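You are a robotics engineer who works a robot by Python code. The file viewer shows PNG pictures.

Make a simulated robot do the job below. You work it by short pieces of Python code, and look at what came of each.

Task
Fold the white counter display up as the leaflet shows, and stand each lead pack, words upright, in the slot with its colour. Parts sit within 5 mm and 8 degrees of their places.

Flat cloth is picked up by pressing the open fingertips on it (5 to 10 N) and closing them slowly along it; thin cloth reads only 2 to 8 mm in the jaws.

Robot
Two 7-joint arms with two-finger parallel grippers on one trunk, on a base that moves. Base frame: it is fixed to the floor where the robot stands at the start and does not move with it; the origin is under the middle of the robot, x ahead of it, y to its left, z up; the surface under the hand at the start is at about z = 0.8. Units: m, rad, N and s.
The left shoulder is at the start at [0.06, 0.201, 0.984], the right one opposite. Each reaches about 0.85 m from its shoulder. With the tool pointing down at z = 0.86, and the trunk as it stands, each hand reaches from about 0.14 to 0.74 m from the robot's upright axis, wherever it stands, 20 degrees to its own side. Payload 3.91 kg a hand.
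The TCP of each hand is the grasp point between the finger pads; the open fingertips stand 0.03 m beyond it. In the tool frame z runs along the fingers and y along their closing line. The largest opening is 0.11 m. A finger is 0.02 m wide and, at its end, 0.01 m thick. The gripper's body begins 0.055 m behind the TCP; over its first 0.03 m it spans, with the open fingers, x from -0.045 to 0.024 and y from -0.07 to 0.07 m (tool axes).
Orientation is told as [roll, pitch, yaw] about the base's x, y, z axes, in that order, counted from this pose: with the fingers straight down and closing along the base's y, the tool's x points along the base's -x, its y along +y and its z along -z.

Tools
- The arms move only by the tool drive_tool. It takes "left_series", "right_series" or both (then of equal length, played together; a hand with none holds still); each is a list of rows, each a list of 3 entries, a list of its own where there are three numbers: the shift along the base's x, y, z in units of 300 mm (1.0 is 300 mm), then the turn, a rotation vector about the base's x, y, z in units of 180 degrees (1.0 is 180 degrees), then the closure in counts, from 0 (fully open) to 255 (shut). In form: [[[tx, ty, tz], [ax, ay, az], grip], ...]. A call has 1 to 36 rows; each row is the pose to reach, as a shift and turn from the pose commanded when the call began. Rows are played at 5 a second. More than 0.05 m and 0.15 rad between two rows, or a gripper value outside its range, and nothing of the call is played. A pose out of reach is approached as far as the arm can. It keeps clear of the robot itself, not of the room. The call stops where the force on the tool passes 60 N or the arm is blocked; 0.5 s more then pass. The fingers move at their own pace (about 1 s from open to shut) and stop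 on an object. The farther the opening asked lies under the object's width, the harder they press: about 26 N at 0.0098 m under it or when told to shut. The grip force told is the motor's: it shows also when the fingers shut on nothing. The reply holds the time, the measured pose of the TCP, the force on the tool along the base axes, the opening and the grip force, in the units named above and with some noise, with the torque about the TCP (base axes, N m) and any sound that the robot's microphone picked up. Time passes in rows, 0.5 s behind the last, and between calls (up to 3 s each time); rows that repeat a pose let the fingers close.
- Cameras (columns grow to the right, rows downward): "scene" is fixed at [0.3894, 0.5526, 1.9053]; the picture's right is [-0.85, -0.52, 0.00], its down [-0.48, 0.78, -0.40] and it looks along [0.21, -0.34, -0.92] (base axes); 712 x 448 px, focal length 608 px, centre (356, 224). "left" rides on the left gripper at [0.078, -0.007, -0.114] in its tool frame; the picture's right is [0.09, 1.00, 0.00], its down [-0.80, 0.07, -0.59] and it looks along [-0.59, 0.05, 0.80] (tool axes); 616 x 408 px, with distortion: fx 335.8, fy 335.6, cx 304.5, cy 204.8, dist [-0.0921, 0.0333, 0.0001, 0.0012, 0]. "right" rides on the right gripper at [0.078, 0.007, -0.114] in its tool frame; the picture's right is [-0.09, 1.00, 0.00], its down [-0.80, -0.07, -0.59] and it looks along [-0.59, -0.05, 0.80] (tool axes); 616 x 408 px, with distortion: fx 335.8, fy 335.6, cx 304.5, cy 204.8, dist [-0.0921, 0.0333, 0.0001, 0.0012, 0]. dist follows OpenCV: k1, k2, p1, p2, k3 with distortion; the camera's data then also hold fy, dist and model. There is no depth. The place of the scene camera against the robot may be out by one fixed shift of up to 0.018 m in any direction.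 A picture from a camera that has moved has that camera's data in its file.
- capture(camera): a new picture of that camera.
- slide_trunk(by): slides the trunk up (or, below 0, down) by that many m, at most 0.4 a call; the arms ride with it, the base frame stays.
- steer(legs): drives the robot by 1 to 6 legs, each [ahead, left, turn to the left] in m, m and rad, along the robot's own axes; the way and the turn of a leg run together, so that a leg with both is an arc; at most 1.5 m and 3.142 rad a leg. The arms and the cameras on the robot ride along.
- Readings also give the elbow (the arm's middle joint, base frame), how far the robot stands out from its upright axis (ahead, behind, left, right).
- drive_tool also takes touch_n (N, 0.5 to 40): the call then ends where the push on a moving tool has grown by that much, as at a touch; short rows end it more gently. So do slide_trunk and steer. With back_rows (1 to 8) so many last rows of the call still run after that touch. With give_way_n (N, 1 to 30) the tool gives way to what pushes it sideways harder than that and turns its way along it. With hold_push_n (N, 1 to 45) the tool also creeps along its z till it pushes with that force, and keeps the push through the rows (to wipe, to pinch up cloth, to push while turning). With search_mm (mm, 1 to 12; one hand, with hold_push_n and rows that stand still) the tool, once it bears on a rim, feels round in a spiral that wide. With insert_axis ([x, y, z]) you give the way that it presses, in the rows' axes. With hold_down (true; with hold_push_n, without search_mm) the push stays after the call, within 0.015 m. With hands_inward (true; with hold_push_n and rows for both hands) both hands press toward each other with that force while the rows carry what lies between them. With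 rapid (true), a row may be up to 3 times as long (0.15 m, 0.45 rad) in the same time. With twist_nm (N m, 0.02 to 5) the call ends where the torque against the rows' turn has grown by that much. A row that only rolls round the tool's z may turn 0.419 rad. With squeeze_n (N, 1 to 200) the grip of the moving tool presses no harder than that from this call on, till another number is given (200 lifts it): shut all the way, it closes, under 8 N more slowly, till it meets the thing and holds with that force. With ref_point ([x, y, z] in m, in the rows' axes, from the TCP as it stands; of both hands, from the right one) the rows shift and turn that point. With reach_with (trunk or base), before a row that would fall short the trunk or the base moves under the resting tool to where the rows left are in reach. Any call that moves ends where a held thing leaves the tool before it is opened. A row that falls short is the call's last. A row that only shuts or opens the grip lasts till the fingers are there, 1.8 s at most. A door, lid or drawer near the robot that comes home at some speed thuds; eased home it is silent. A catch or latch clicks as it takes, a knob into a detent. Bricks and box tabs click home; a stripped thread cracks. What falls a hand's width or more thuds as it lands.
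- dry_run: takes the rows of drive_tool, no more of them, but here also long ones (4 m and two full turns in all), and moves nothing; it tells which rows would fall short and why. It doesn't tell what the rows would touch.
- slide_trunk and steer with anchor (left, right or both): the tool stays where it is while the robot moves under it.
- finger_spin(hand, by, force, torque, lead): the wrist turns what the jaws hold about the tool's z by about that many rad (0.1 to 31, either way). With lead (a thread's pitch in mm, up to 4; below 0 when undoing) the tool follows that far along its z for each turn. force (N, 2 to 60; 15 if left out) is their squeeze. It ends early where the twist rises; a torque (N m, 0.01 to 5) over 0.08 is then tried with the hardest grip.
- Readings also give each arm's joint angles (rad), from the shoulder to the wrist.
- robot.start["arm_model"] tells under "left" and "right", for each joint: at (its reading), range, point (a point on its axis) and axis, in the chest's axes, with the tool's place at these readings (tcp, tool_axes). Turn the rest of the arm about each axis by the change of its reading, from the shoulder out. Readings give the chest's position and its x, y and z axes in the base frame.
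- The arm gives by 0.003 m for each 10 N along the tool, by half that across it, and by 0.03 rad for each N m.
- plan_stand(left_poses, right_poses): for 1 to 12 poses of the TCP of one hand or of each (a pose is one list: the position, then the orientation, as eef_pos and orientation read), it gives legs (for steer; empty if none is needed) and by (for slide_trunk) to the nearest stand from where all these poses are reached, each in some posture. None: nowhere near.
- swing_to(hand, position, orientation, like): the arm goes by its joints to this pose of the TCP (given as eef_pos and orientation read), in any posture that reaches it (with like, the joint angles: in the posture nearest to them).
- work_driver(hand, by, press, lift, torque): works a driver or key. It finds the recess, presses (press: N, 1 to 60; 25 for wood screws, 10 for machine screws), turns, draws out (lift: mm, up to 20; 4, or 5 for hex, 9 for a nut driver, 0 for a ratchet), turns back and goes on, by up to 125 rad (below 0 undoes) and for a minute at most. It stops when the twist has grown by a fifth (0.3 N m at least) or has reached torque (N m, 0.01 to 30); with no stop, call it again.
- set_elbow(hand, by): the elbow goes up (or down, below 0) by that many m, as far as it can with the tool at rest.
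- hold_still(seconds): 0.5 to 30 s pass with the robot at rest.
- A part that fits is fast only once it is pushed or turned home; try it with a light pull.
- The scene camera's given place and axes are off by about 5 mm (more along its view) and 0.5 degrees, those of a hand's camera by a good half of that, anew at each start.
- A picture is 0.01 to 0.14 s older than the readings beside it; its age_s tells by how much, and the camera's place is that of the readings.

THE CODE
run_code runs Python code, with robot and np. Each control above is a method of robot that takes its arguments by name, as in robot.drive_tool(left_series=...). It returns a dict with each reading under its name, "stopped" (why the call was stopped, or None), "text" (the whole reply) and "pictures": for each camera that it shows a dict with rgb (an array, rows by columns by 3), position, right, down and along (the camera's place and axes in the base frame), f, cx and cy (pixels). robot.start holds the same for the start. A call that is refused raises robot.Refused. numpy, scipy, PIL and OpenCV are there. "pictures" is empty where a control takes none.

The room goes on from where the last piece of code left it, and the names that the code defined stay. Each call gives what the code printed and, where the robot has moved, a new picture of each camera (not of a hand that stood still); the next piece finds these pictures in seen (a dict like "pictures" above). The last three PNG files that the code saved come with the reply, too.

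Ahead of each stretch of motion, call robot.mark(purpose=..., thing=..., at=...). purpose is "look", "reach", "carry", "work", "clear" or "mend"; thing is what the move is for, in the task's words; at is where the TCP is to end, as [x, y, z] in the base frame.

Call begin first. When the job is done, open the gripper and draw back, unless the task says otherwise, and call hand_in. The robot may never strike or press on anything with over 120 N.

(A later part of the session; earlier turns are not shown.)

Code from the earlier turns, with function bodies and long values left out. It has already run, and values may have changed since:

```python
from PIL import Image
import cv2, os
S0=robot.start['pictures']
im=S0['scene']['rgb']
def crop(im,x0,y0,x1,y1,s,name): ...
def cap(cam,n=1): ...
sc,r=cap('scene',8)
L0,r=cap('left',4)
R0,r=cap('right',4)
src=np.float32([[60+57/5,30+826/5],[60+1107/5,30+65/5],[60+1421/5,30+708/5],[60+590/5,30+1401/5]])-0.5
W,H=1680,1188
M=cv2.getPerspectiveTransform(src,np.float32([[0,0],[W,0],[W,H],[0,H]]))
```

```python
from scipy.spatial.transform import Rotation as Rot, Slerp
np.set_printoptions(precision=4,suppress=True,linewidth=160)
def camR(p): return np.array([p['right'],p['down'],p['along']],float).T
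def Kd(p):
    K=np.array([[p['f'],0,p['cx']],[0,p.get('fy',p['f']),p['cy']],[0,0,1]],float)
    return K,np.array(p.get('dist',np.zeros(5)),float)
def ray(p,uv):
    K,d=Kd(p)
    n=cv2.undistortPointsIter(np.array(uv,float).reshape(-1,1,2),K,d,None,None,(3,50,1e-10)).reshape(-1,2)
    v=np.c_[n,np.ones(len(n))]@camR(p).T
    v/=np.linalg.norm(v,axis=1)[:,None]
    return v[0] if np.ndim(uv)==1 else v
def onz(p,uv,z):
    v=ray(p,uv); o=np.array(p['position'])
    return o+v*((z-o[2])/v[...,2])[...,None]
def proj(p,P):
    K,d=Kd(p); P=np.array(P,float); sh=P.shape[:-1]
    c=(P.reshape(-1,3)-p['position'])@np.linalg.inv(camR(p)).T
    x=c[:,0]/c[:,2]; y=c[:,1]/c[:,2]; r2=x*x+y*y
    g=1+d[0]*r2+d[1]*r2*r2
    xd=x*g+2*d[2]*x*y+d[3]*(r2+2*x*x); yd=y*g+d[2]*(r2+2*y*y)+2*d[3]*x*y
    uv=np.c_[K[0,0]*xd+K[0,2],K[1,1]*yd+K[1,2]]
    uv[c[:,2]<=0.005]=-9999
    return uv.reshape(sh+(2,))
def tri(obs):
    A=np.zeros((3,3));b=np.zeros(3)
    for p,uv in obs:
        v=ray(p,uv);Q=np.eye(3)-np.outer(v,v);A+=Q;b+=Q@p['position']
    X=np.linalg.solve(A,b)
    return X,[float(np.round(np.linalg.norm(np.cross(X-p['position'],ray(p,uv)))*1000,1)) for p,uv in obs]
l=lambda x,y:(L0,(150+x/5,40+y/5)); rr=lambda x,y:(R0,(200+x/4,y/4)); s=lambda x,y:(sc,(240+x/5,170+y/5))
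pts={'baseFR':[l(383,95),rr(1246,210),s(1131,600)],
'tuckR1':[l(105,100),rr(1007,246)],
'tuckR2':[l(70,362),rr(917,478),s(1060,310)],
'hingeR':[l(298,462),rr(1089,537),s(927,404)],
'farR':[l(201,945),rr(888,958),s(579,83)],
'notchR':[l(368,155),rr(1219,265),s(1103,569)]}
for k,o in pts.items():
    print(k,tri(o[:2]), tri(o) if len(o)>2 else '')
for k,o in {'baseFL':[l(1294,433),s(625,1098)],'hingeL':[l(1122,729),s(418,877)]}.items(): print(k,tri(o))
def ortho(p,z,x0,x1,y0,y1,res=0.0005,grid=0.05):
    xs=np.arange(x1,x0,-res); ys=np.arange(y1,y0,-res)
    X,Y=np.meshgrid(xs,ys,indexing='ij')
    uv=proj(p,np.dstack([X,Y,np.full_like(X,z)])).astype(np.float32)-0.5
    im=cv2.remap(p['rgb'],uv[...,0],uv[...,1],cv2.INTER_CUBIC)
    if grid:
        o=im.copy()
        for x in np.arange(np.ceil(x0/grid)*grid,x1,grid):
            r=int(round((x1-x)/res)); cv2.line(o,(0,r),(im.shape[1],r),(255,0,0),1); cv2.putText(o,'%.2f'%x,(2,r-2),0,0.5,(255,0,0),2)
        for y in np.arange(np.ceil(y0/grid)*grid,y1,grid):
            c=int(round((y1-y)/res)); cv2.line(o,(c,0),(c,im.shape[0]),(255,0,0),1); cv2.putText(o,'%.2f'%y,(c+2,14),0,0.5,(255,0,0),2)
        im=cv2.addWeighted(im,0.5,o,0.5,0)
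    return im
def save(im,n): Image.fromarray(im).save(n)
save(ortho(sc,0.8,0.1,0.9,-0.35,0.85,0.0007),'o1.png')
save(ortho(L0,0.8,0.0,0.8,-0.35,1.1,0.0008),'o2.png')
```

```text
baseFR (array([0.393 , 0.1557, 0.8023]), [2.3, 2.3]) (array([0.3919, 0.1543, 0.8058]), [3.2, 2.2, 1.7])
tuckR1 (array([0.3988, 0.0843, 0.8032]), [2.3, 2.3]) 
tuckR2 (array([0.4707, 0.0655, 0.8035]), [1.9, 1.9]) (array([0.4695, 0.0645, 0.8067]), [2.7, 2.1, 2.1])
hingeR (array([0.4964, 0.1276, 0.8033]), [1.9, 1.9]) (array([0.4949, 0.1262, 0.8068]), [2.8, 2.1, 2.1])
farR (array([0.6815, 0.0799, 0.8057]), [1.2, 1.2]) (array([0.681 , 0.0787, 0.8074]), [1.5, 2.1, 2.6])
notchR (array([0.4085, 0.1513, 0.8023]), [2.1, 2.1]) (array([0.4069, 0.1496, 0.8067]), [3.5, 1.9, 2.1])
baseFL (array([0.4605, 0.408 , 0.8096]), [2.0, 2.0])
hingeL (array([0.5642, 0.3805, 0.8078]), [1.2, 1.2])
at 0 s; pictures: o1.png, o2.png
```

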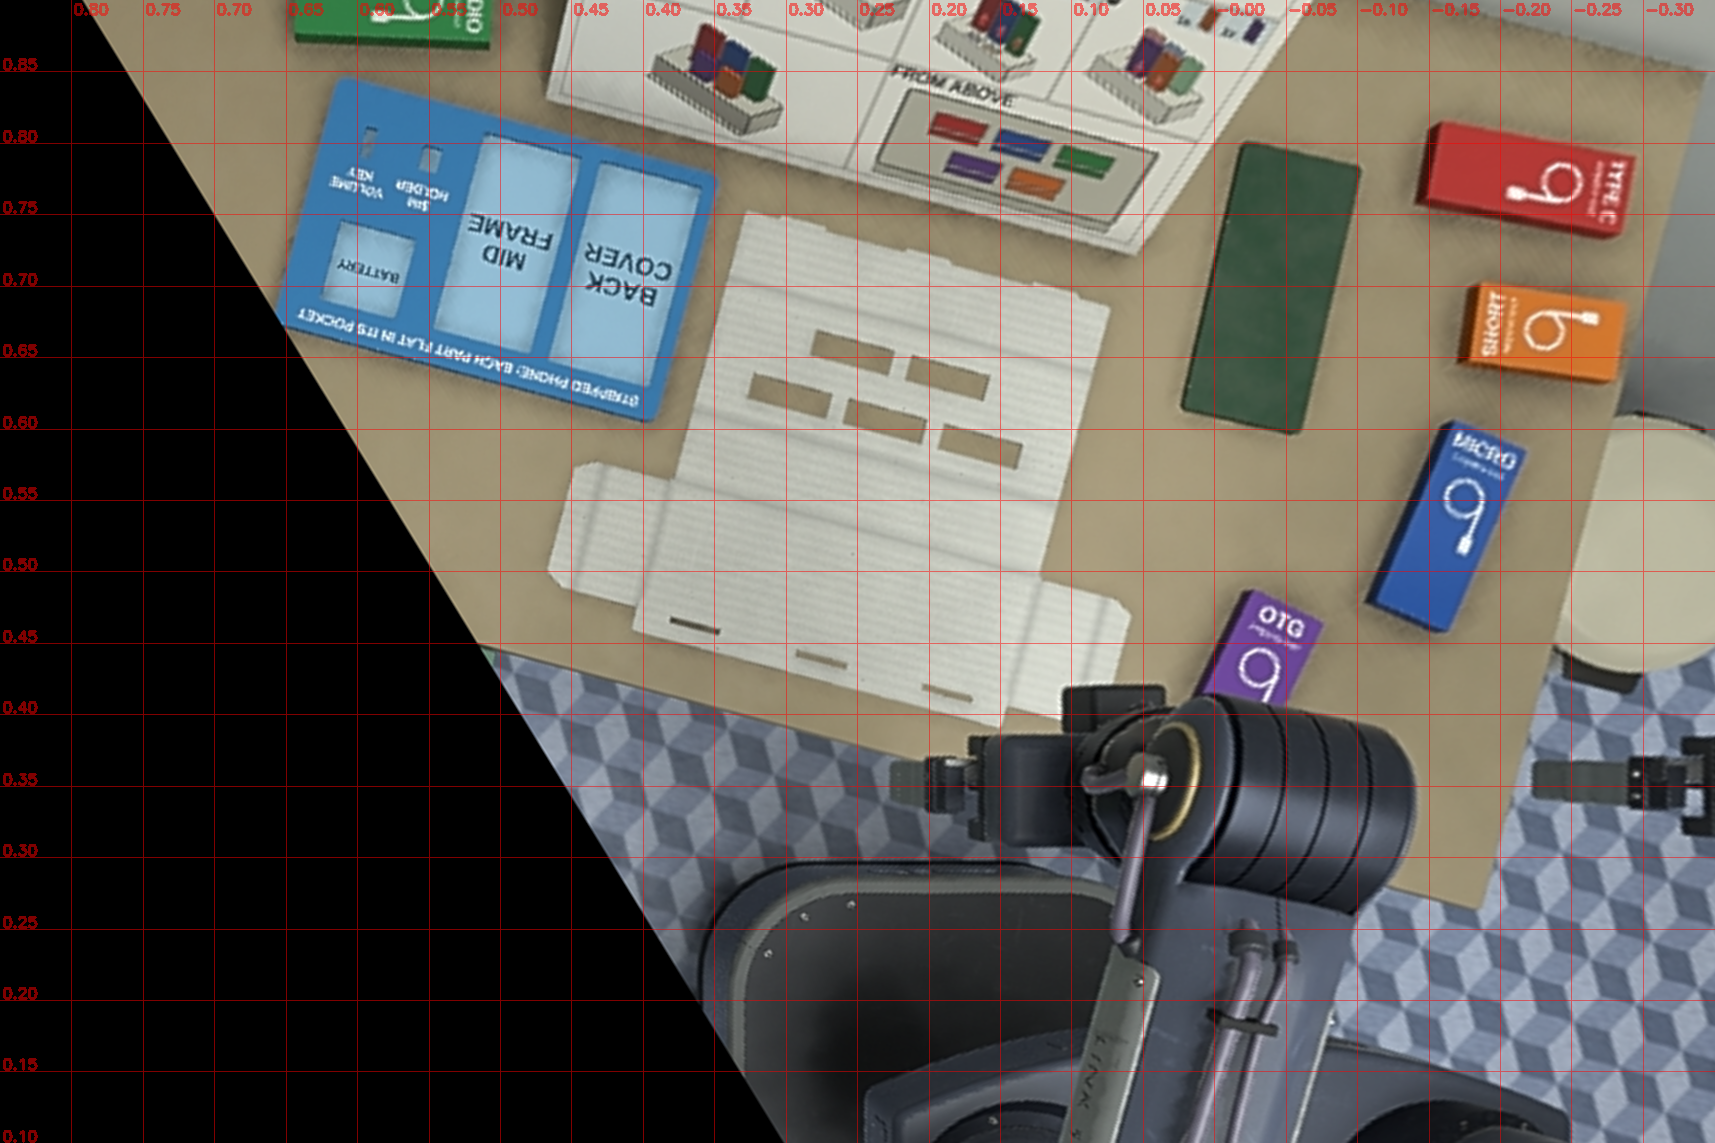

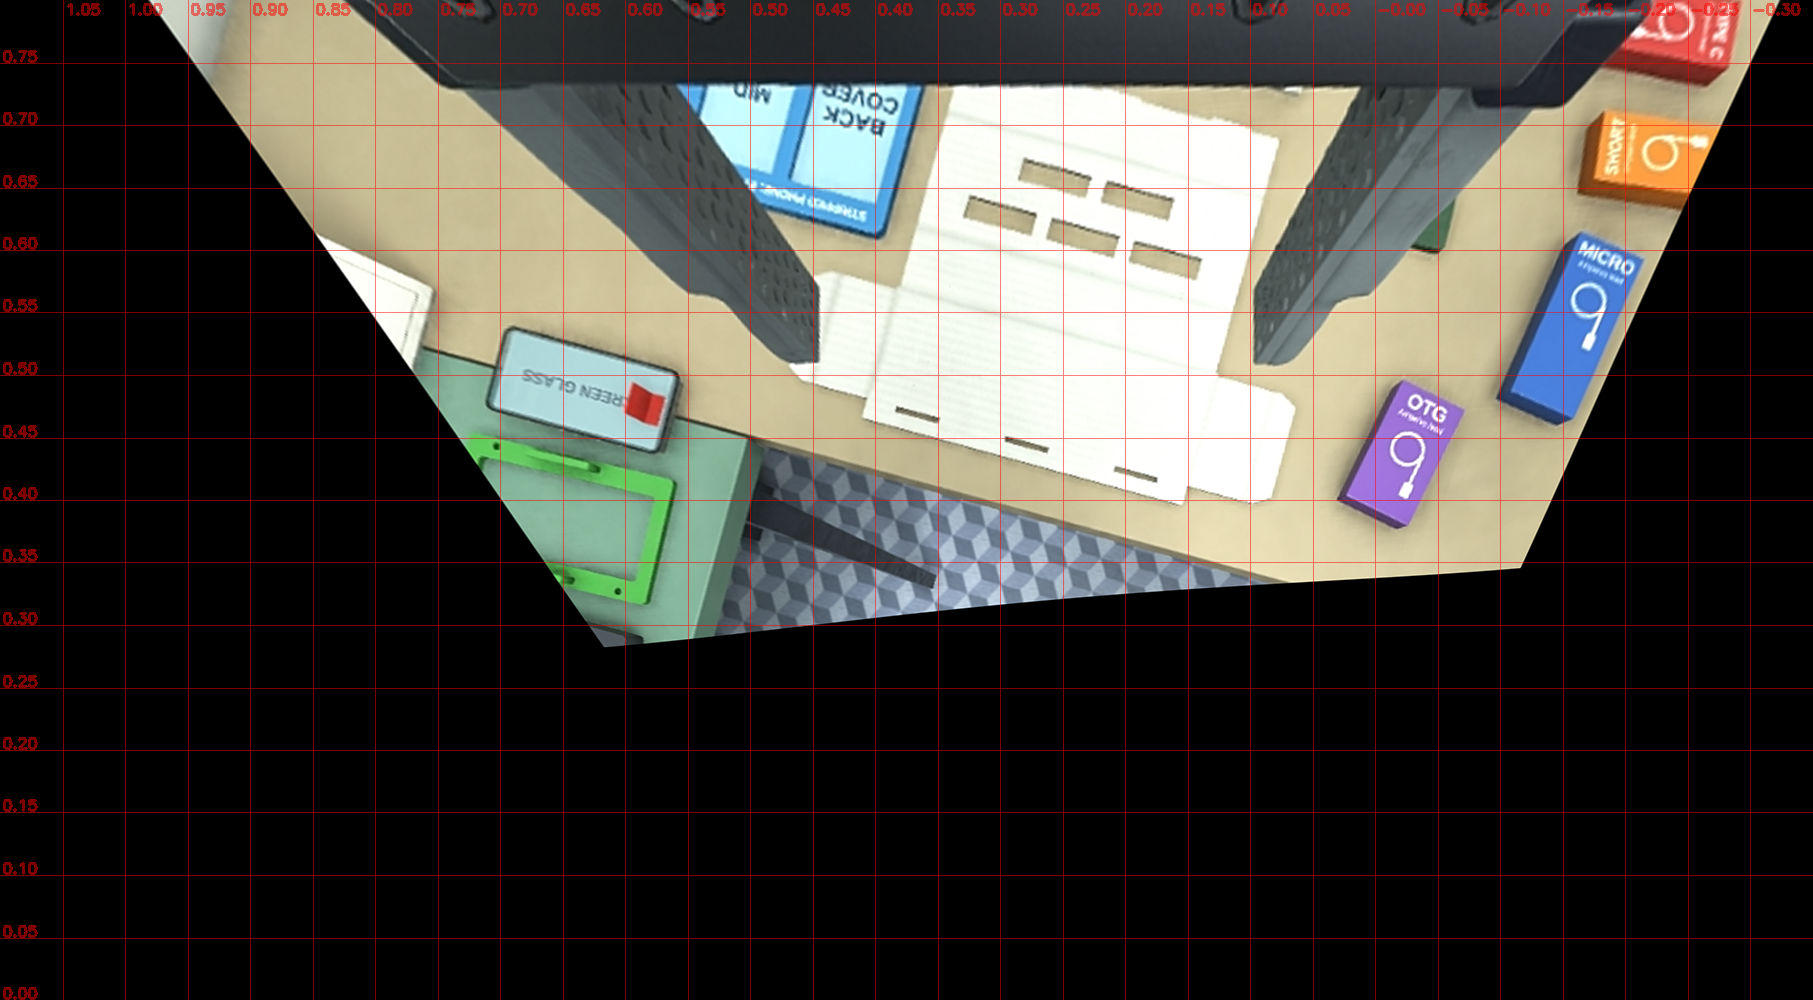

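```python
def plane_img(p,O,ex,ey,xr,yr,res=0.00025,grid=0.01,gain=None):
    # image: right = ex, up = ey
    xs=np.arange(xr[0],xr[1],res); ys=np.arange(yr[1],yr[0],-res)
    X,Y=np.meshgrid(xs,ys)
    P=np.array(O)+X[...,None]*np.array(ex)+Y[...,None]*np.array(ey)
    uv=proj(p,P).astype(np.float32)-0.5
    im=cv2.remap(p['rgb'],uv[...,0],uv[...,1],cv2.INTER_CUBIC)
    if gain: im=np.clip((im.astype(float)-gain[0])*255/(gain[1]-gain[0]),0,255).astype(np.uint8)
    if grid:
        o=im.copy()
        for x in np.arange(np.ceil(xr[0]/grid)*grid,xr[1],grid):
            c=int(round((x-xr[0])/res)); cv2.line(o,(c,0),(c,im.shape[0]),(255,0,0) if round(x/grid)%5==0 else (0,120,255),1)
        for y in np.arange(np.ceil(yr[0]/grid)*grid,yr[1],grid):
            r=int(round((yr[1]-y)/res)); cv2.line(o,(0,r),(im.shape[1],r),(255,0,0) if round(y/grid)%5==0 else (0,120,255),1)
        im=cv2.addWeighted(im,0.7,o,0.3,0)
        for x in np.arange(np.ceil(xr[0]/grid/5)*grid*5,xr[1],grid*5):
            cv2.putText(im,'%d'%round(x*1000),(int(round((x-xr[0])/res))+2,14),0,0.5,(255,0,0),2)
        for y in np.arange(np.ceil(yr[0]/grid/5)*grid*5,yr[1],grid*5):
            cv2.putText(im,'%d'%round(y*1000),(2,int(round((yr[1]-y)/res))-2),0,0.5,(255,0,0),2)
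    return im
z=0.803
A=onz(*l(298,462),z);B=onz(*l(1122,729),z);C=onz(*l(383,95),z);D=onz(*l(1294,433),z)
print(A,B,C,D,np.degrees(np.arctan2(*(B-A)[:2])),np.degrees(np.arctan2(*(D-C)[:2])),np.linalg.norm(B-A),np.linalg.norm(D-C))
Z=np.array([0,0,1.])
th=-np.arctan2(*(D-C)[:2]); U=np.array([np.cos(th),np.sin(th),0]); V=np.cross(Z,U); O=(A+B)/2
dark=min(L0['all'],key=lambda a:a.mean()); Ld=dict(L0); Ld['rgb']=dark.astype(np.uint8)
save(plane_img(Ld,O,-V,U,(-0.22,0.22),(-0.15,0.24)),'o1.png')
zs=0.807
A=onz(*s(927,404),zs);B=onz(*s(418,877),zs);C=onz(*s(1131,600),zs);D=onz(*s(625,1098),zs)
print(A,B,C,D,np.degrees(np.arctan2(*(B-A)[:2])),np.degrees(np.arctan2(*(D-C)[:2])),np.linalg.norm(B-A),np.linalg.norm(D-C))
th2=-np.arctan2(*(D-C)[:2]); U2=np.array([np.cos(th2),np.sin(th2),0]); V2=np.cross(Z,U2)
save(plane_img(sc,(A+B)/2,-V2,U2,(-0.22,0.22),(-0.15,0.24)),'o2.png')
print(O,U,V)
```

```text
[0.4986 0.1273 0.803 ] [0.5682 0.3812 0.803 ] [0.3952 0.1557 0.803 ] [0.4648 0.4094 0.803 ] 15.322557356178624 15.346738678388487 0.26328634674813667 0.263148160912749
[0.495 0.124 0.807] [0.5634 0.3813 0.807 ] [0.3914 0.153  0.807 ] [0.459  0.4088 0.807 ] 14.901390804504157 14.811819801198952 0.26616662970810445 0.26460186768454574
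[0.5334 0.2542 0.803 ] [ 0.9643 -0.2647  0.    ] [ 0.2647  0.9643 -0.    ]
at 0 s; pictures: o1.png, o2.png
```

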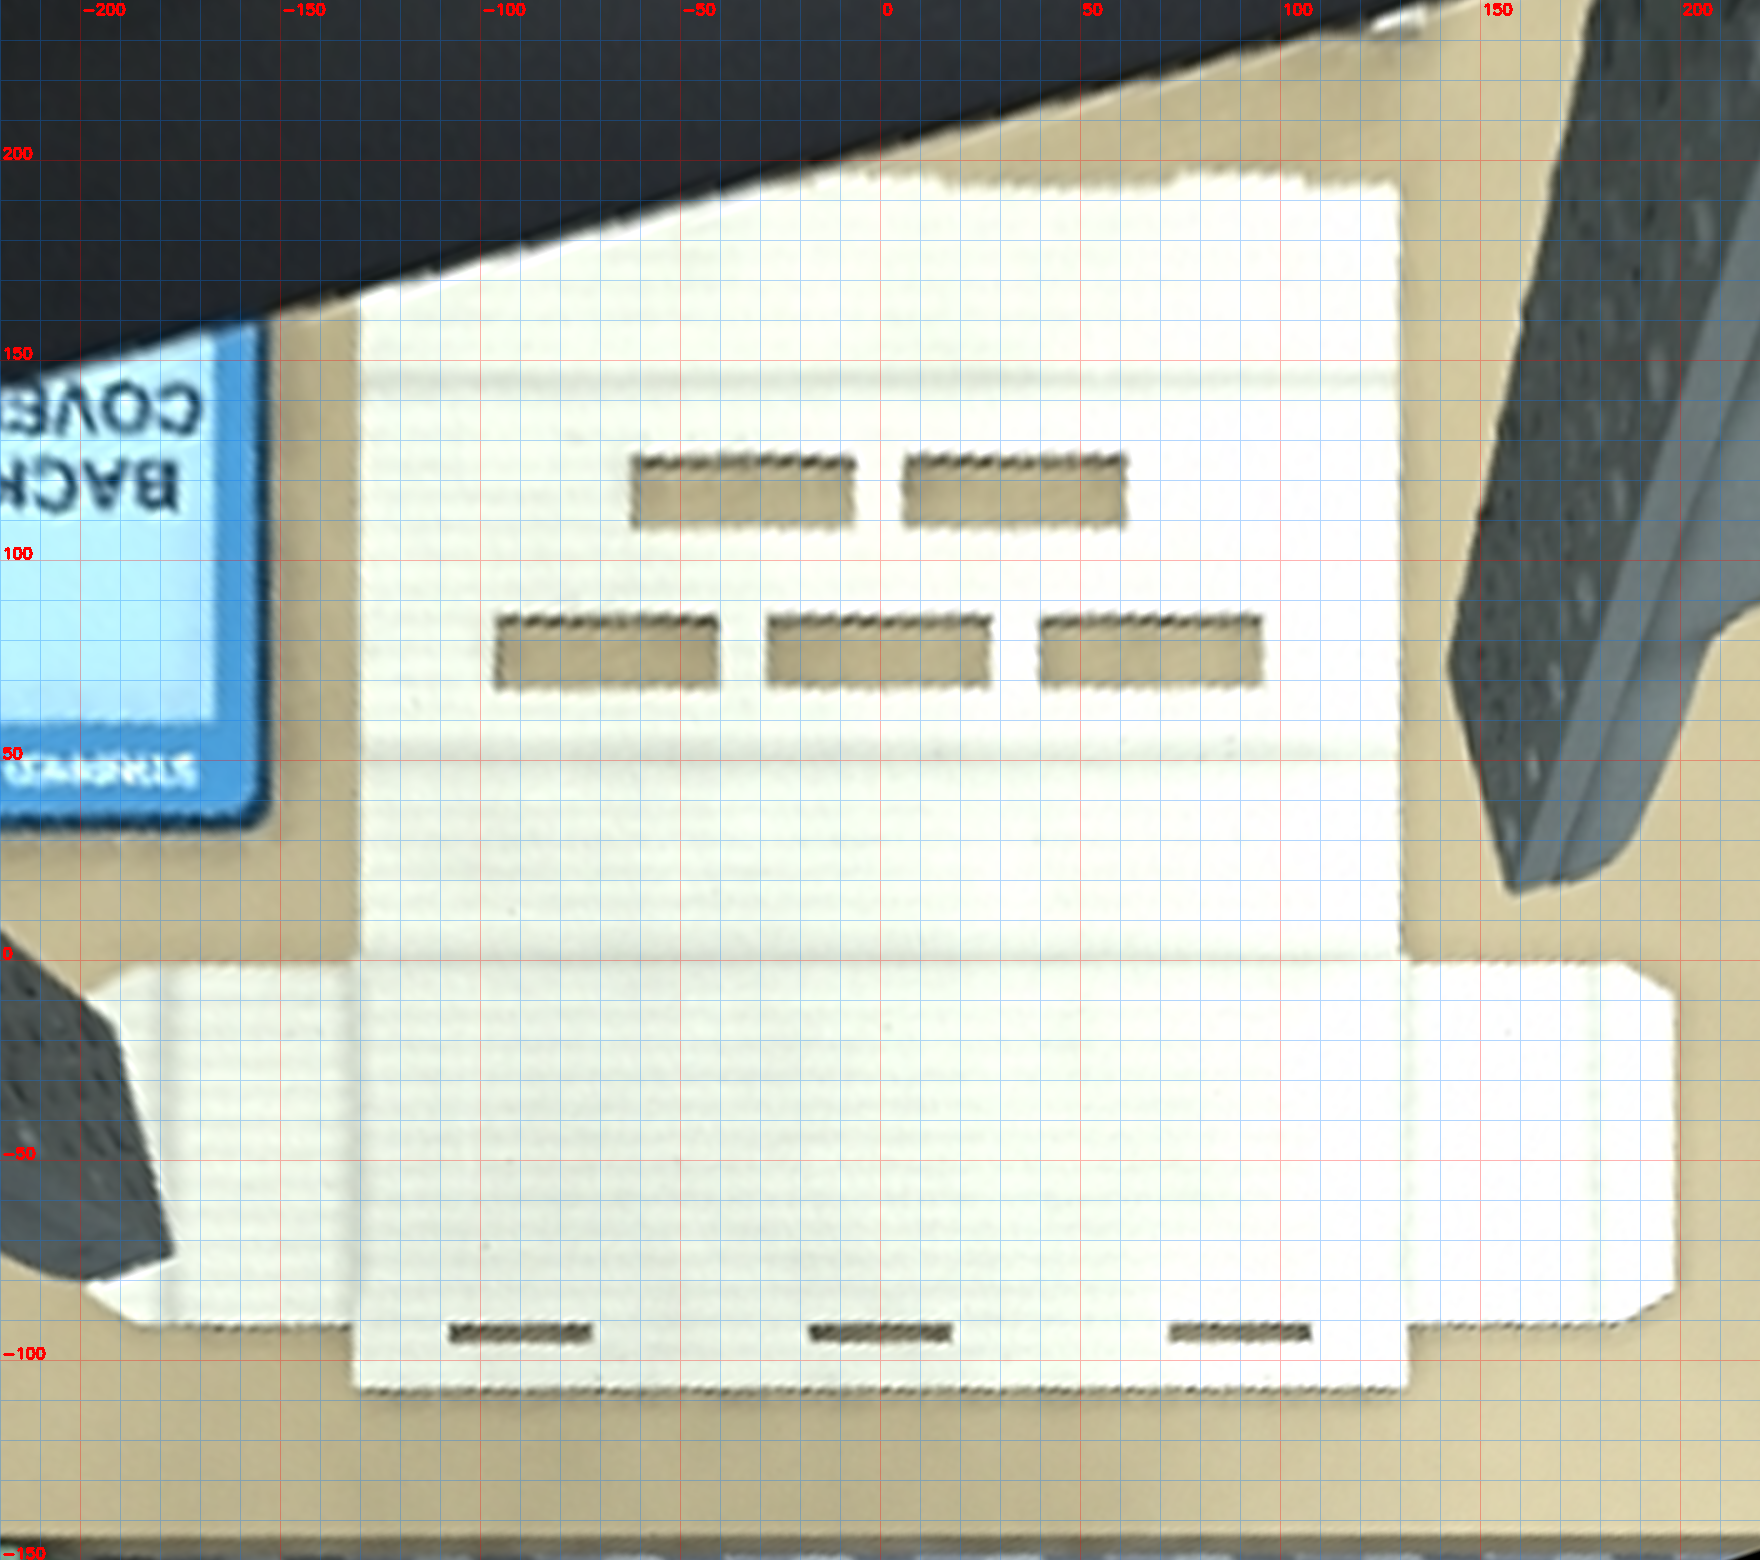

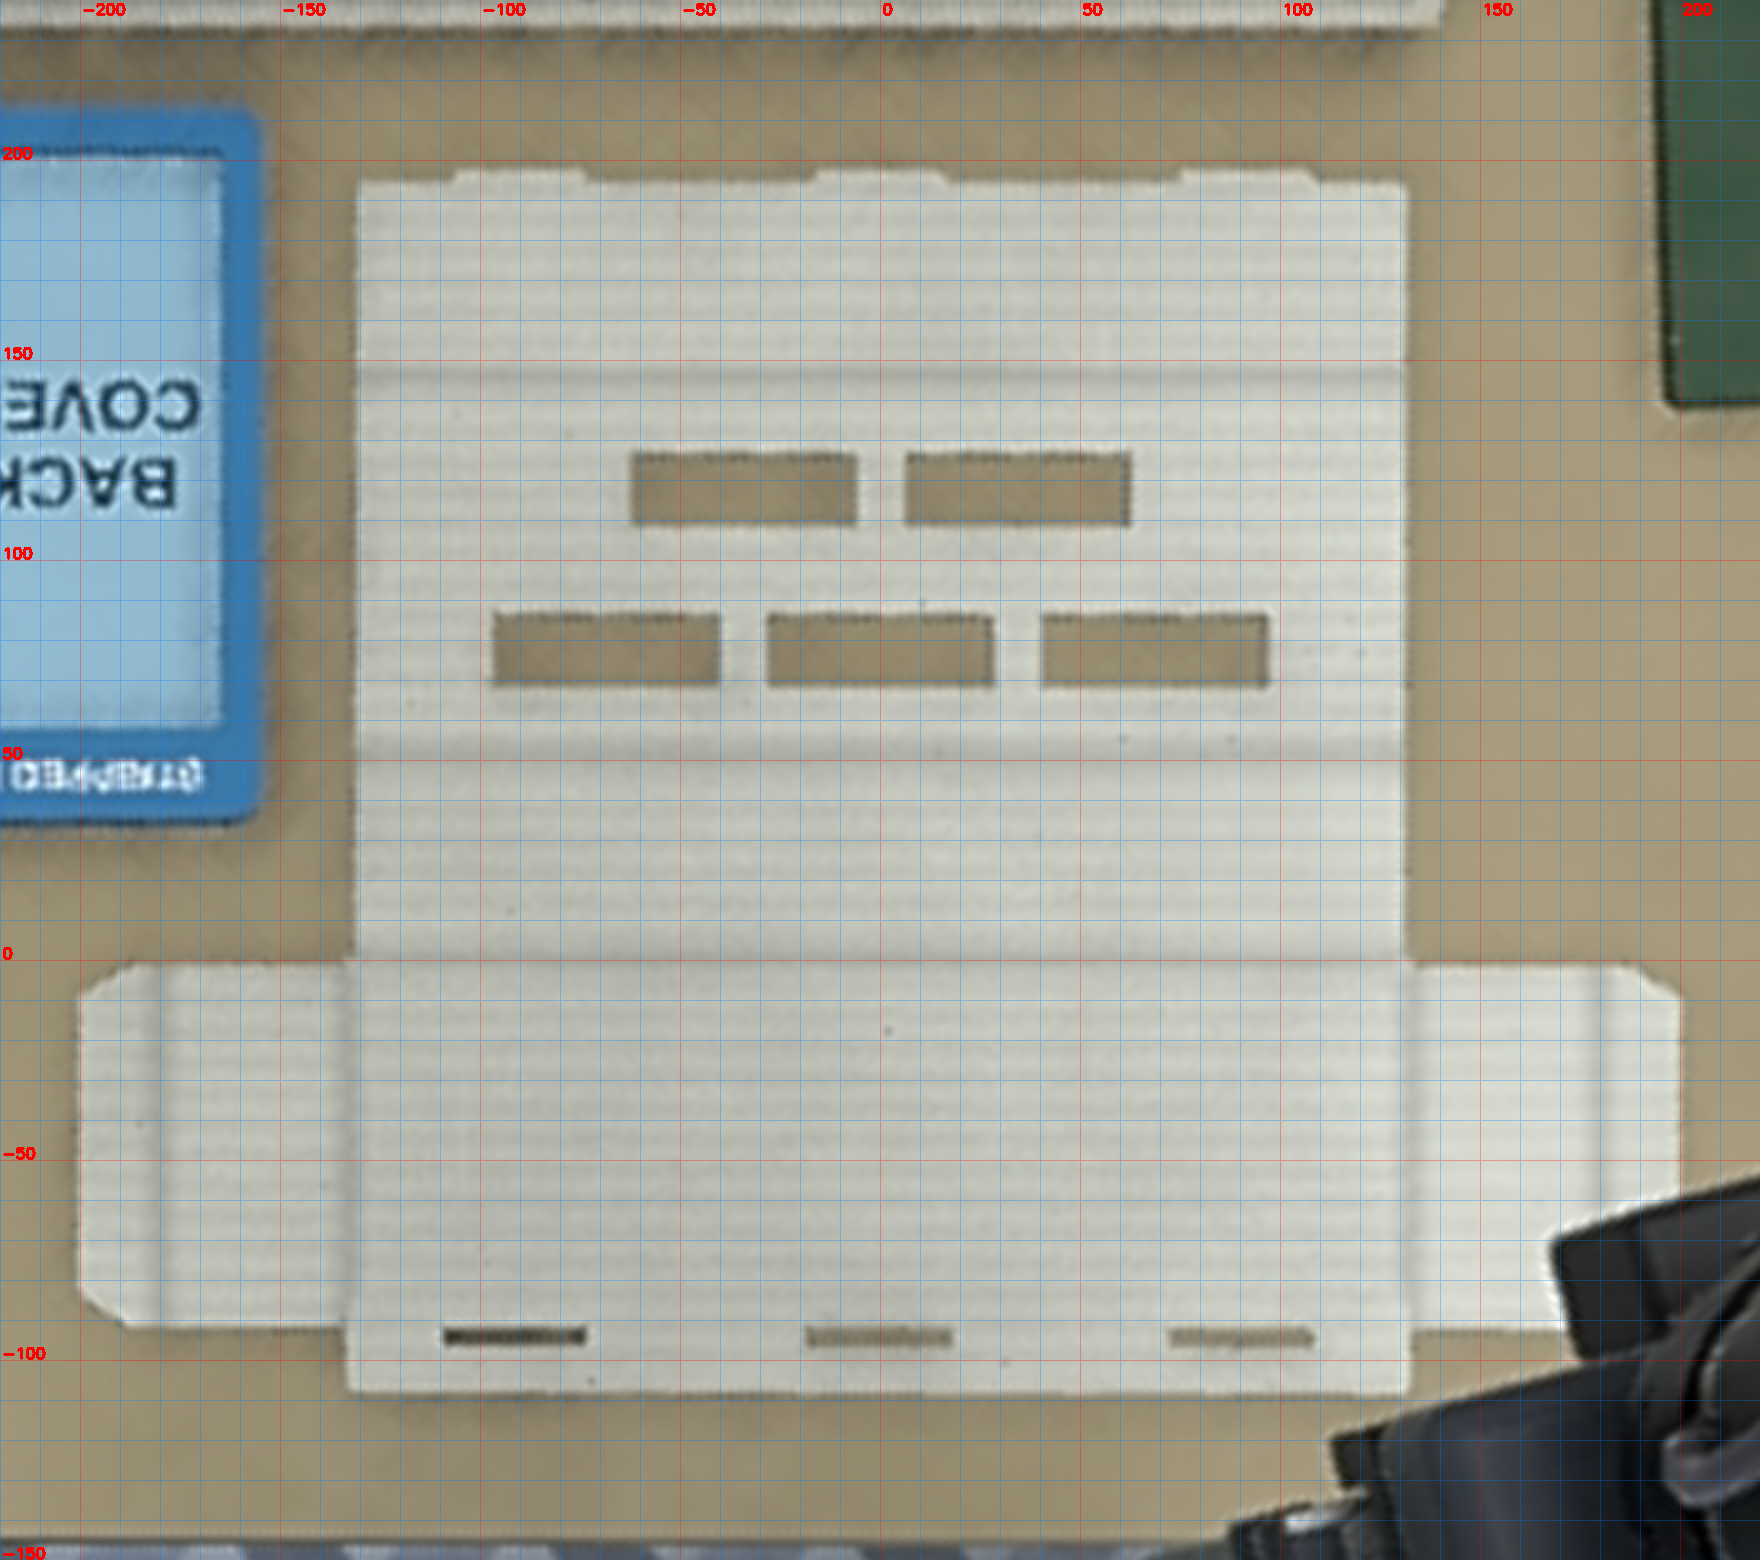

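```python
def W(u,v,z): return np.array([O[0],O[1],0])+U*u+V*v+Z*z
def uvz(P): d=np.array(P)-[O[0],O[1],0]; return np.stack([d@U,d@V,d[...,2]],-1)
a=ortho(L0,0.03,-0.2,1.0,-0.6,1.4,0.002,0.1);b=ortho(R0,0.03,-0.2,1.0,-0.6,1.4,0.002,0.1);c=ortho(sc,0.28,-0.2,1.0,-0.6,1.4,0.002,0.1)
save(np.vstack([a,b,c]),'o1.png')
crop(L0['rgb'],350,0,616,250,5,'o2.png')
crop(sc['rgb'],400,0,712,448,4,'o3.png')
K,d=Kd(sc)
obj=np.float32([[0,0.297,0],[0.42,0.297,0],[0.42,0,0],[0,0,0]])
ok,rv,tv=cv2.solvePnP(obj,src+0.5,K,d,flags=cv2.SOLVEPNP_IPPE)
Pl=(obj@cv2.Rodrigues(rv)[0].T+tv.ravel())@camR(sc).T+sc['position']
print(Pl,uvz(Pl),proj(sc,Pl)-src)
print(uvz([0,0,0]))
r=robot.plan_stand(left_poses=[[0.885,0.56,0.835,0,0,-1.57]]);print(r['text'])
r=robot.plan_stand(left_poses=[[0.53,0.42,0.835,0,0,-1.57]],right_poses=[[0.613,0.179,0.835,0,0,1.3]]);print(r['text'])
```

```text
[[0.9726 0.4298 1.0734]
 [0.8646 0.0239 1.0732]
 [0.7167 0.0634 0.8187]
 [0.8247 0.4693 0.8189]] [[ 0.377   0.2856  1.0734]
 [ 0.3803 -0.1344  1.0732]
 [ 0.2272 -0.1355  0.8187]
 [ 0.2239  0.2845  0.8189]] [[1.0078 0.1697]
 [0.0814 0.7144]
 [0.8782 0.2518]
 [0.0519 0.848 ]]
[-0.4471 -0.3863  0.    ]
legs: [[0.375, 0.225, 0.0]]
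by: 0.1
legs: [[0.075, 0.225, 0.0]]
by: 0.0
at 0 s; pictures: scene, o1.png, o2.png, o3.png
```

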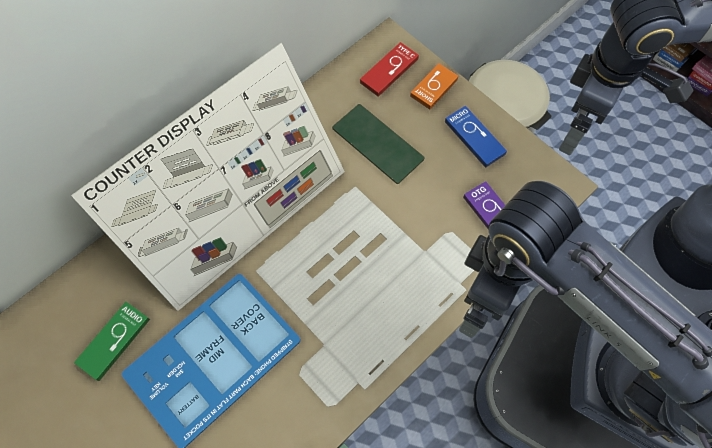

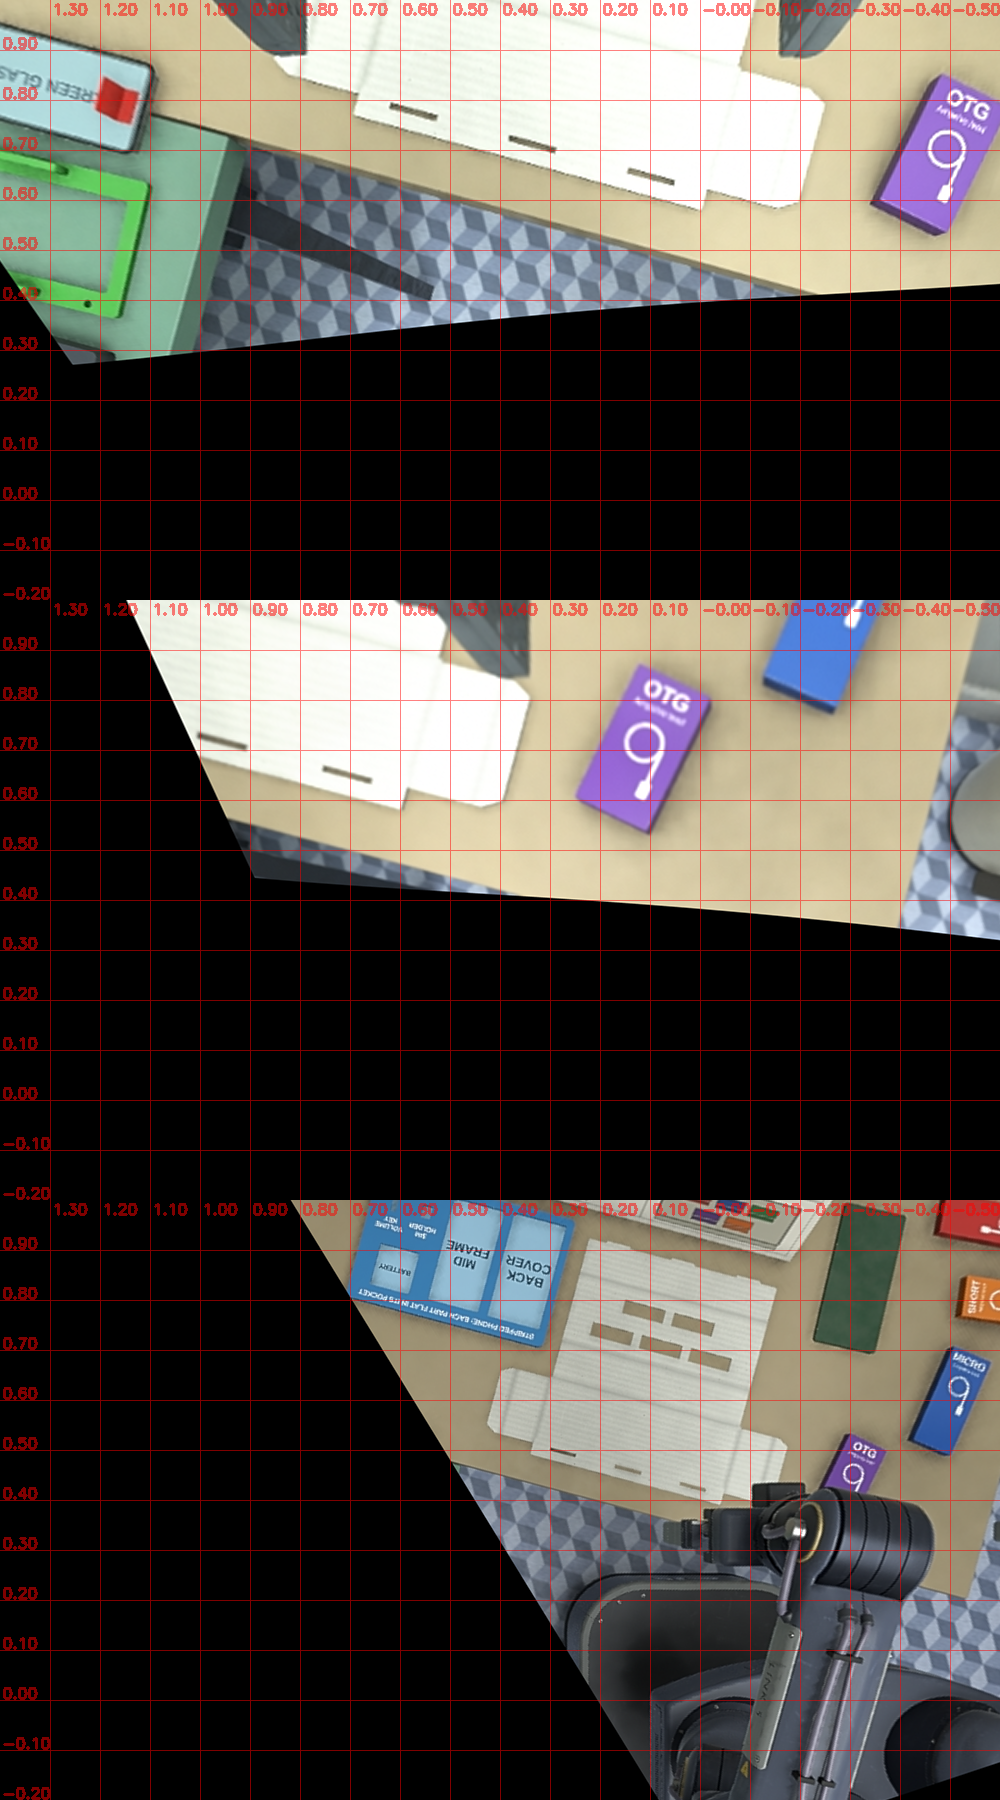

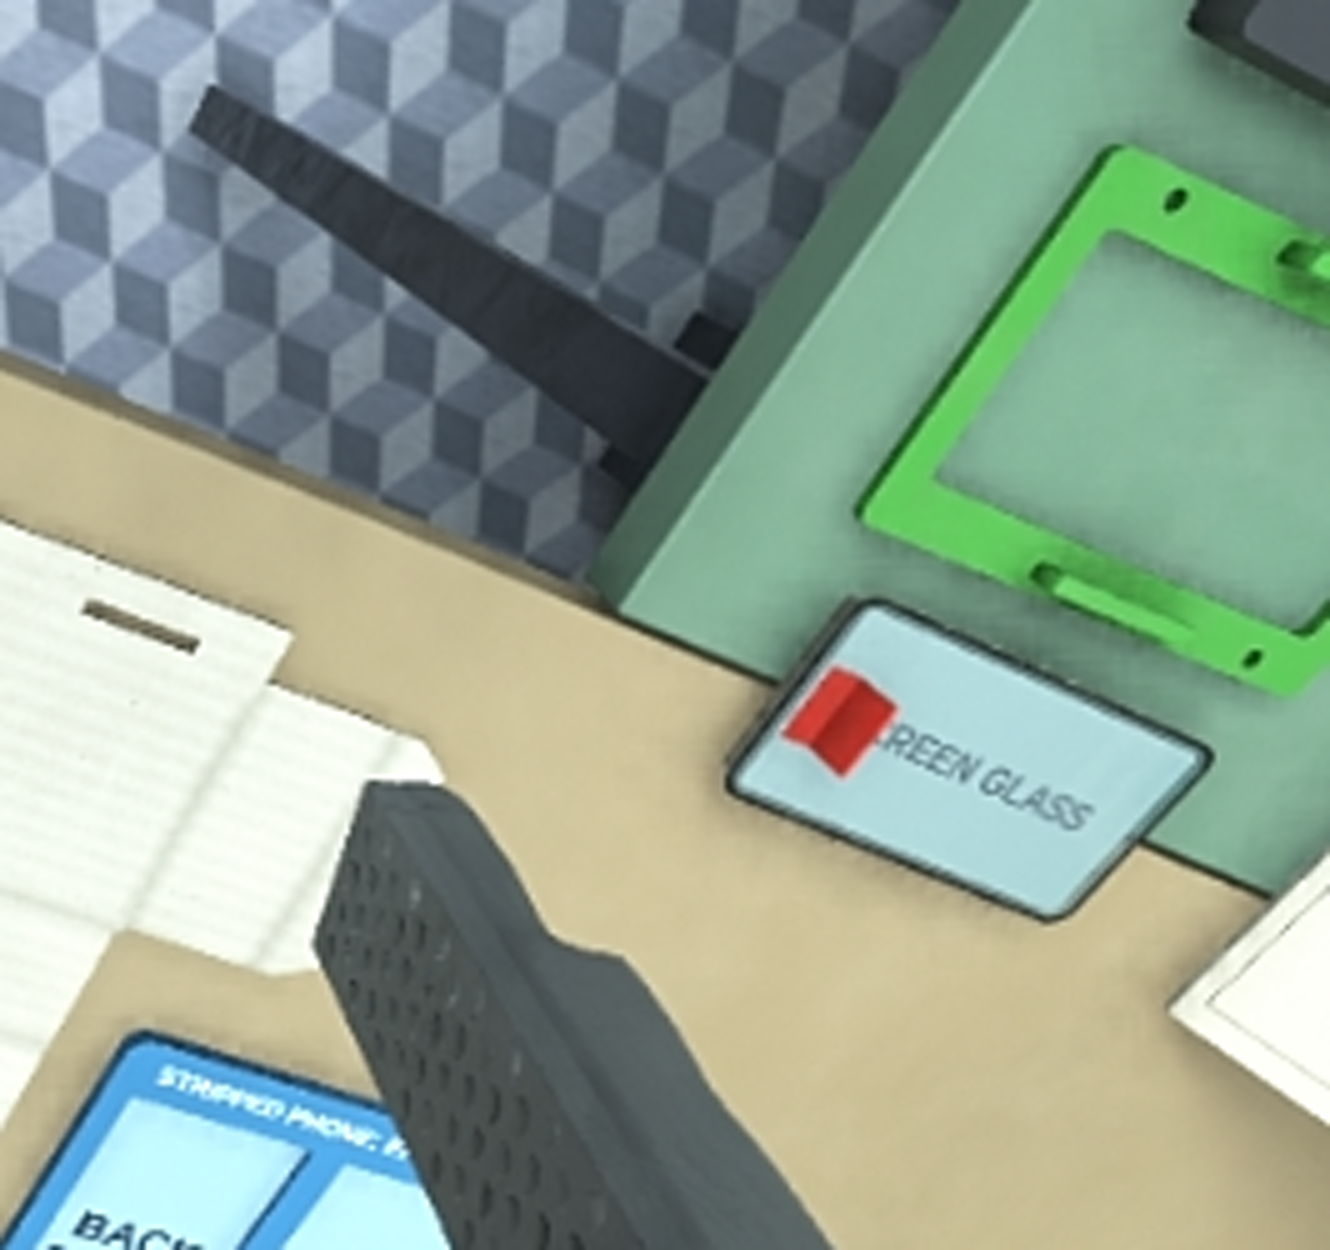

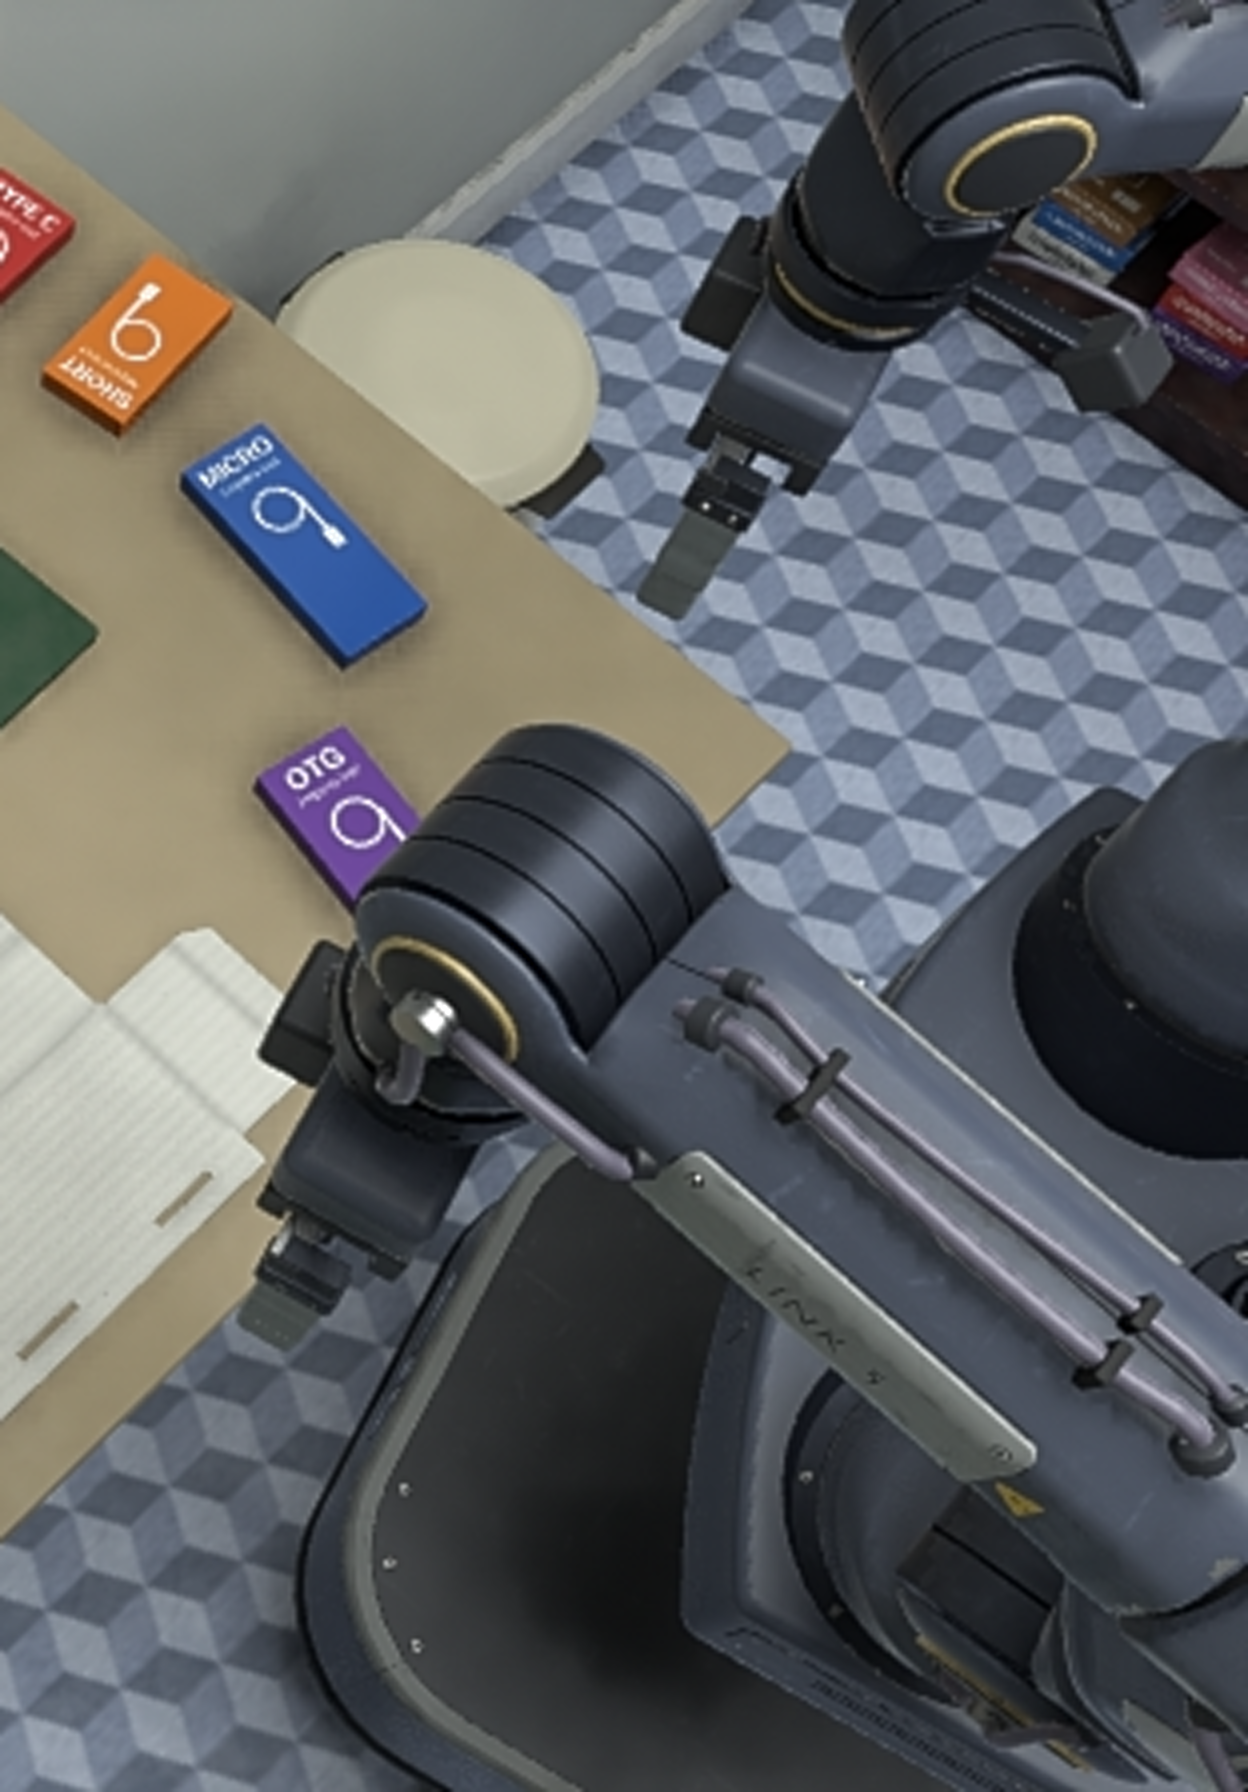

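```python
AM=robot.start['arm_model']
R_def=np.diag([-1.,1,-1])
def ori2R(o): return Rot.from_euler('xyz',o).as_matrix()@R_def
def R2ori(R): return Rot.from_matrix(R@R_def.T).as_euler('xyz')
def rv(ax,deg): return Rot.from_rotvec(np.array(ax,float)/np.linalg.norm(ax)*np.radians(deg)).as_matrix()
def Rzx(z,x):
    z=np.array(z,float);z/=np.linalg.norm(z);x=np.array(x,float);x=x-z*(x@z);x/=np.linalg.norm(x);return np.c_[x,np.cross(z,x),z]
def rodr(a,t):
    K=np.array([[0,-a[2],a[1]],[a[2],0,-a[0]],[-a[1],a[0],0]]);return np.eye(3)+np.sin(t)*K+(1-np.cos(t))*K@K
for h in AM:
    for k in ('point','axis','at','range','tcp','tool_axes'): AM[h][k]=np.array(AM[h][k],float)
    AM[h]['axis']/=np.linalg.norm(AM[h]['axis'],axis=1)[:,None]
def fk(h,q,chest):
    m=AM[h];R=chest[1].copy();t=chest[0].copy();ps=[];ax=[]
    for i in range(7):
        p=R@m['point'][i]+t;a=R@m['axis'][i];ps.append(p);ax.append(a)
        Q=rodr(a,q[i]-m['at'][i]);R=Q@R;t=Q@(t-p)+p
    P=R@m['tcp']+t;Rt=R@m['tool_axes'].T
    ps=np.array(ps);ax=np.array(ax)
    J=np.vstack([np.cross(ax,P-ps).T,ax.T])
    return P,Rt,J,ps
def ik(h,q,P,R,chest,it=40,k0=0.03):
    q=np.array(q,float);lo,hi=AM[h]['range'].T;mid=(lo+hi)/2;hw=(hi-lo)/2
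    for n in range(it):
        p,r,J,ps=fk(h,q,chest)
        e=np.r_[P-p,0.3*Rot.from_matrix(R@r.T).as_rotvec()];J=J.copy();J[3:]*=0.3
        Ji=J.T@np.linalg.inv(J@J.T+1e-4*np.eye(6))
        dq=Ji@e+((np.eye(7)-Ji@J)@(-((q-mid)/hw)**5)*k0 if n<it-8 else 0)
        q=np.clip(q+np.clip(dq,-.2,.2),lo+.03,hi-.03)
    p,r,J,ps=fk(h,q,chest)
    return q,np.linalg.norm(P-p),np.linalg.norm(Rot.from_matrix(R@r.T).as_rotvec()),ps
def chest_at(u,v,dh=0,z=0.9837): return (W(u,v,z),rv(Z,np.degrees(th)+dh))
def simpath(h,q,poses,chest,n=6,show=True):
    p,r,_,_=fk(h,q,chest)
    for name,P,R in poses:
        sl=Slerp([0,1],Rot.from_matrix([r,R]));worst=0
        for t in np.linspace(0,1,n+1)[1:]:
            q,ep,er,ps=ik(h,q,p+(P-p)*t,sl(t).as_matrix(),chest,it=20);worst=max(worst,ep+0.2*er)
        p,r=P,R
        if show: print(name,np.round(q,2),'err %.3f'%worst,'elb',np.round(uvz(ps[3]),2),'wr',np.round(uvz(ps[5]),2))
    return q
ZT=0.8
def dirv(a): return U*np.cos(np.radians(a))+Z*np.sin(np.radians(a))
def webpose(a,v=-0.051):
    Q=rv(-V,a);R=Q@Rzx(-Z,-V);return W(0,v,ZT)+Q@(U*0.097+Z*0.03),R
def sidepose(a1,a2,a3,g):
    H3=W(0,-0.13,ZT+.0015)+0.051*dirv(a1)+0.093*dirv(a1+a2);s_=dirv(a1+a2+a3)
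    zt=V*np.cos(np.radians(g))+s_*np.sin(np.radians(g))
    return H3+0.026*s_+0.01*V-zt*0.02,Rzx(zt,-s_)
ch=chest_at(-0.47,-0.10)
qR=robot.start['right_joint angles'];qL=robot.start['left_joint angles']
q=simpath('right',qR,[('web%d'%a,*webpose(a)) for a in (0,30,60,85)]+[(str(c),*sidepose(*c)) for c in [(65,0,0,0),(100,0,0,0),(90,45,0,15),(90,55,35,30),(90,60,80,30),(90,65,110,30),(90,90,90,30)]],ch)
zt=-V*np.cos(np.radians(35))-Z*np.sin(np.radians(35))
q=simpath('left',qL,[('hold',W(-0.047,0.11,0.81)-zt*0.03,Rzx(zt,Z))],ch)
Pr=np.array(robot.start['right_eef_pos'])
save(np.hstack([plane_img(sc,Pr+[0,y,0],[-1,0,0],[0,0,1],(-0.11,0.12),(-0.06,0.3),res=0.0004,gain=(0,170)) for y in (0.065,0.02,0.0)]),'o1.png')
```

```text
web0 [-0.32  1.18  0.31  1.01 -0.64  1.23 -0.8 ] err 0.000 elb [-0.11 -0.25  1.14] wr [ 0.1  -0.05  1.04]
web30 [-0.57  0.87  0.04  1.58 -1.04  0.69 -0.24] err 0.000 elb [-0.19 -0.24  1.24] wr [-0.03 -0.05  1.05]
web60 [-1.03  0.88 -0.34  1.97 -1.96  0.7   0.96] err 0.000 elb [-0.28 -0.17  1.26] wr [-0.16 -0.05  1.  ]
web85 [-1.19  1.12 -0.36  2.12 -2.14  1.25  1.45] err 0.000 elb [-0.3  -0.09  1.22] wr [-0.23 -0.05  0.92]
(65, 0, 0, 0) [ 0.56  1.06  0.77  1.45 -2.47 -1.03  1.5 ] err 0.013 elb [-0.16 -0.51  1.09] wr [ 0.07 -0.35  0.96]
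(100, 0, 0, 0) [ 0.67  0.84  0.74  1.88 -2.25 -0.95  0.64] err 0.000 elb [-0.21 -0.53  1.14] wr [-0.03 -0.35  0.97]
(90, 45, 0, 15) [ 0.67  1.01  0.65  1.89 -2.32 -1.16 -0.13] err 0.000 elb [-0.19 -0.53  1.09] wr [-0.04 -0.34  0.9 ]
(90, 55, 35, 30) [ 0.44  1.    0.48  1.7  -2.55 -1.38 -0.75] err 0.000 elb [-0.15 -0.48  1.11] wr [ 0.01 -0.31  0.91]
(90, 60, 80, 30) [ 0.27  0.75  0.29  1.87 -2.51 -1.08 -1.55] err 0.000 elb [-0.19 -0.45  1.2 ] wr [-0.02 -0.31  0.97]
(90, 65, 110, 30) [ 0.27  0.63  0.27  2.06 -2.29 -0.75 -2.26] err 0.000 elb [-0.22 -0.44  1.22] wr [-0.08 -0.31  0.98]
(90, 90, 90, 30) [ 0.34  0.73  0.31  2.11 -2.21 -0.63 -2.52] err 0.000 elb [-0.2  -0.46  1.19] wr [-0.09 -0.31  0.94]
hold [ 0.39  0.68 -0.16  1.75  0.68  1.18  0.63] err 0.000 elb [-0.22  0.27  1.2 ] wr [-0.05  0.3   0.94]
at 0 s; pictures: o1.png
```

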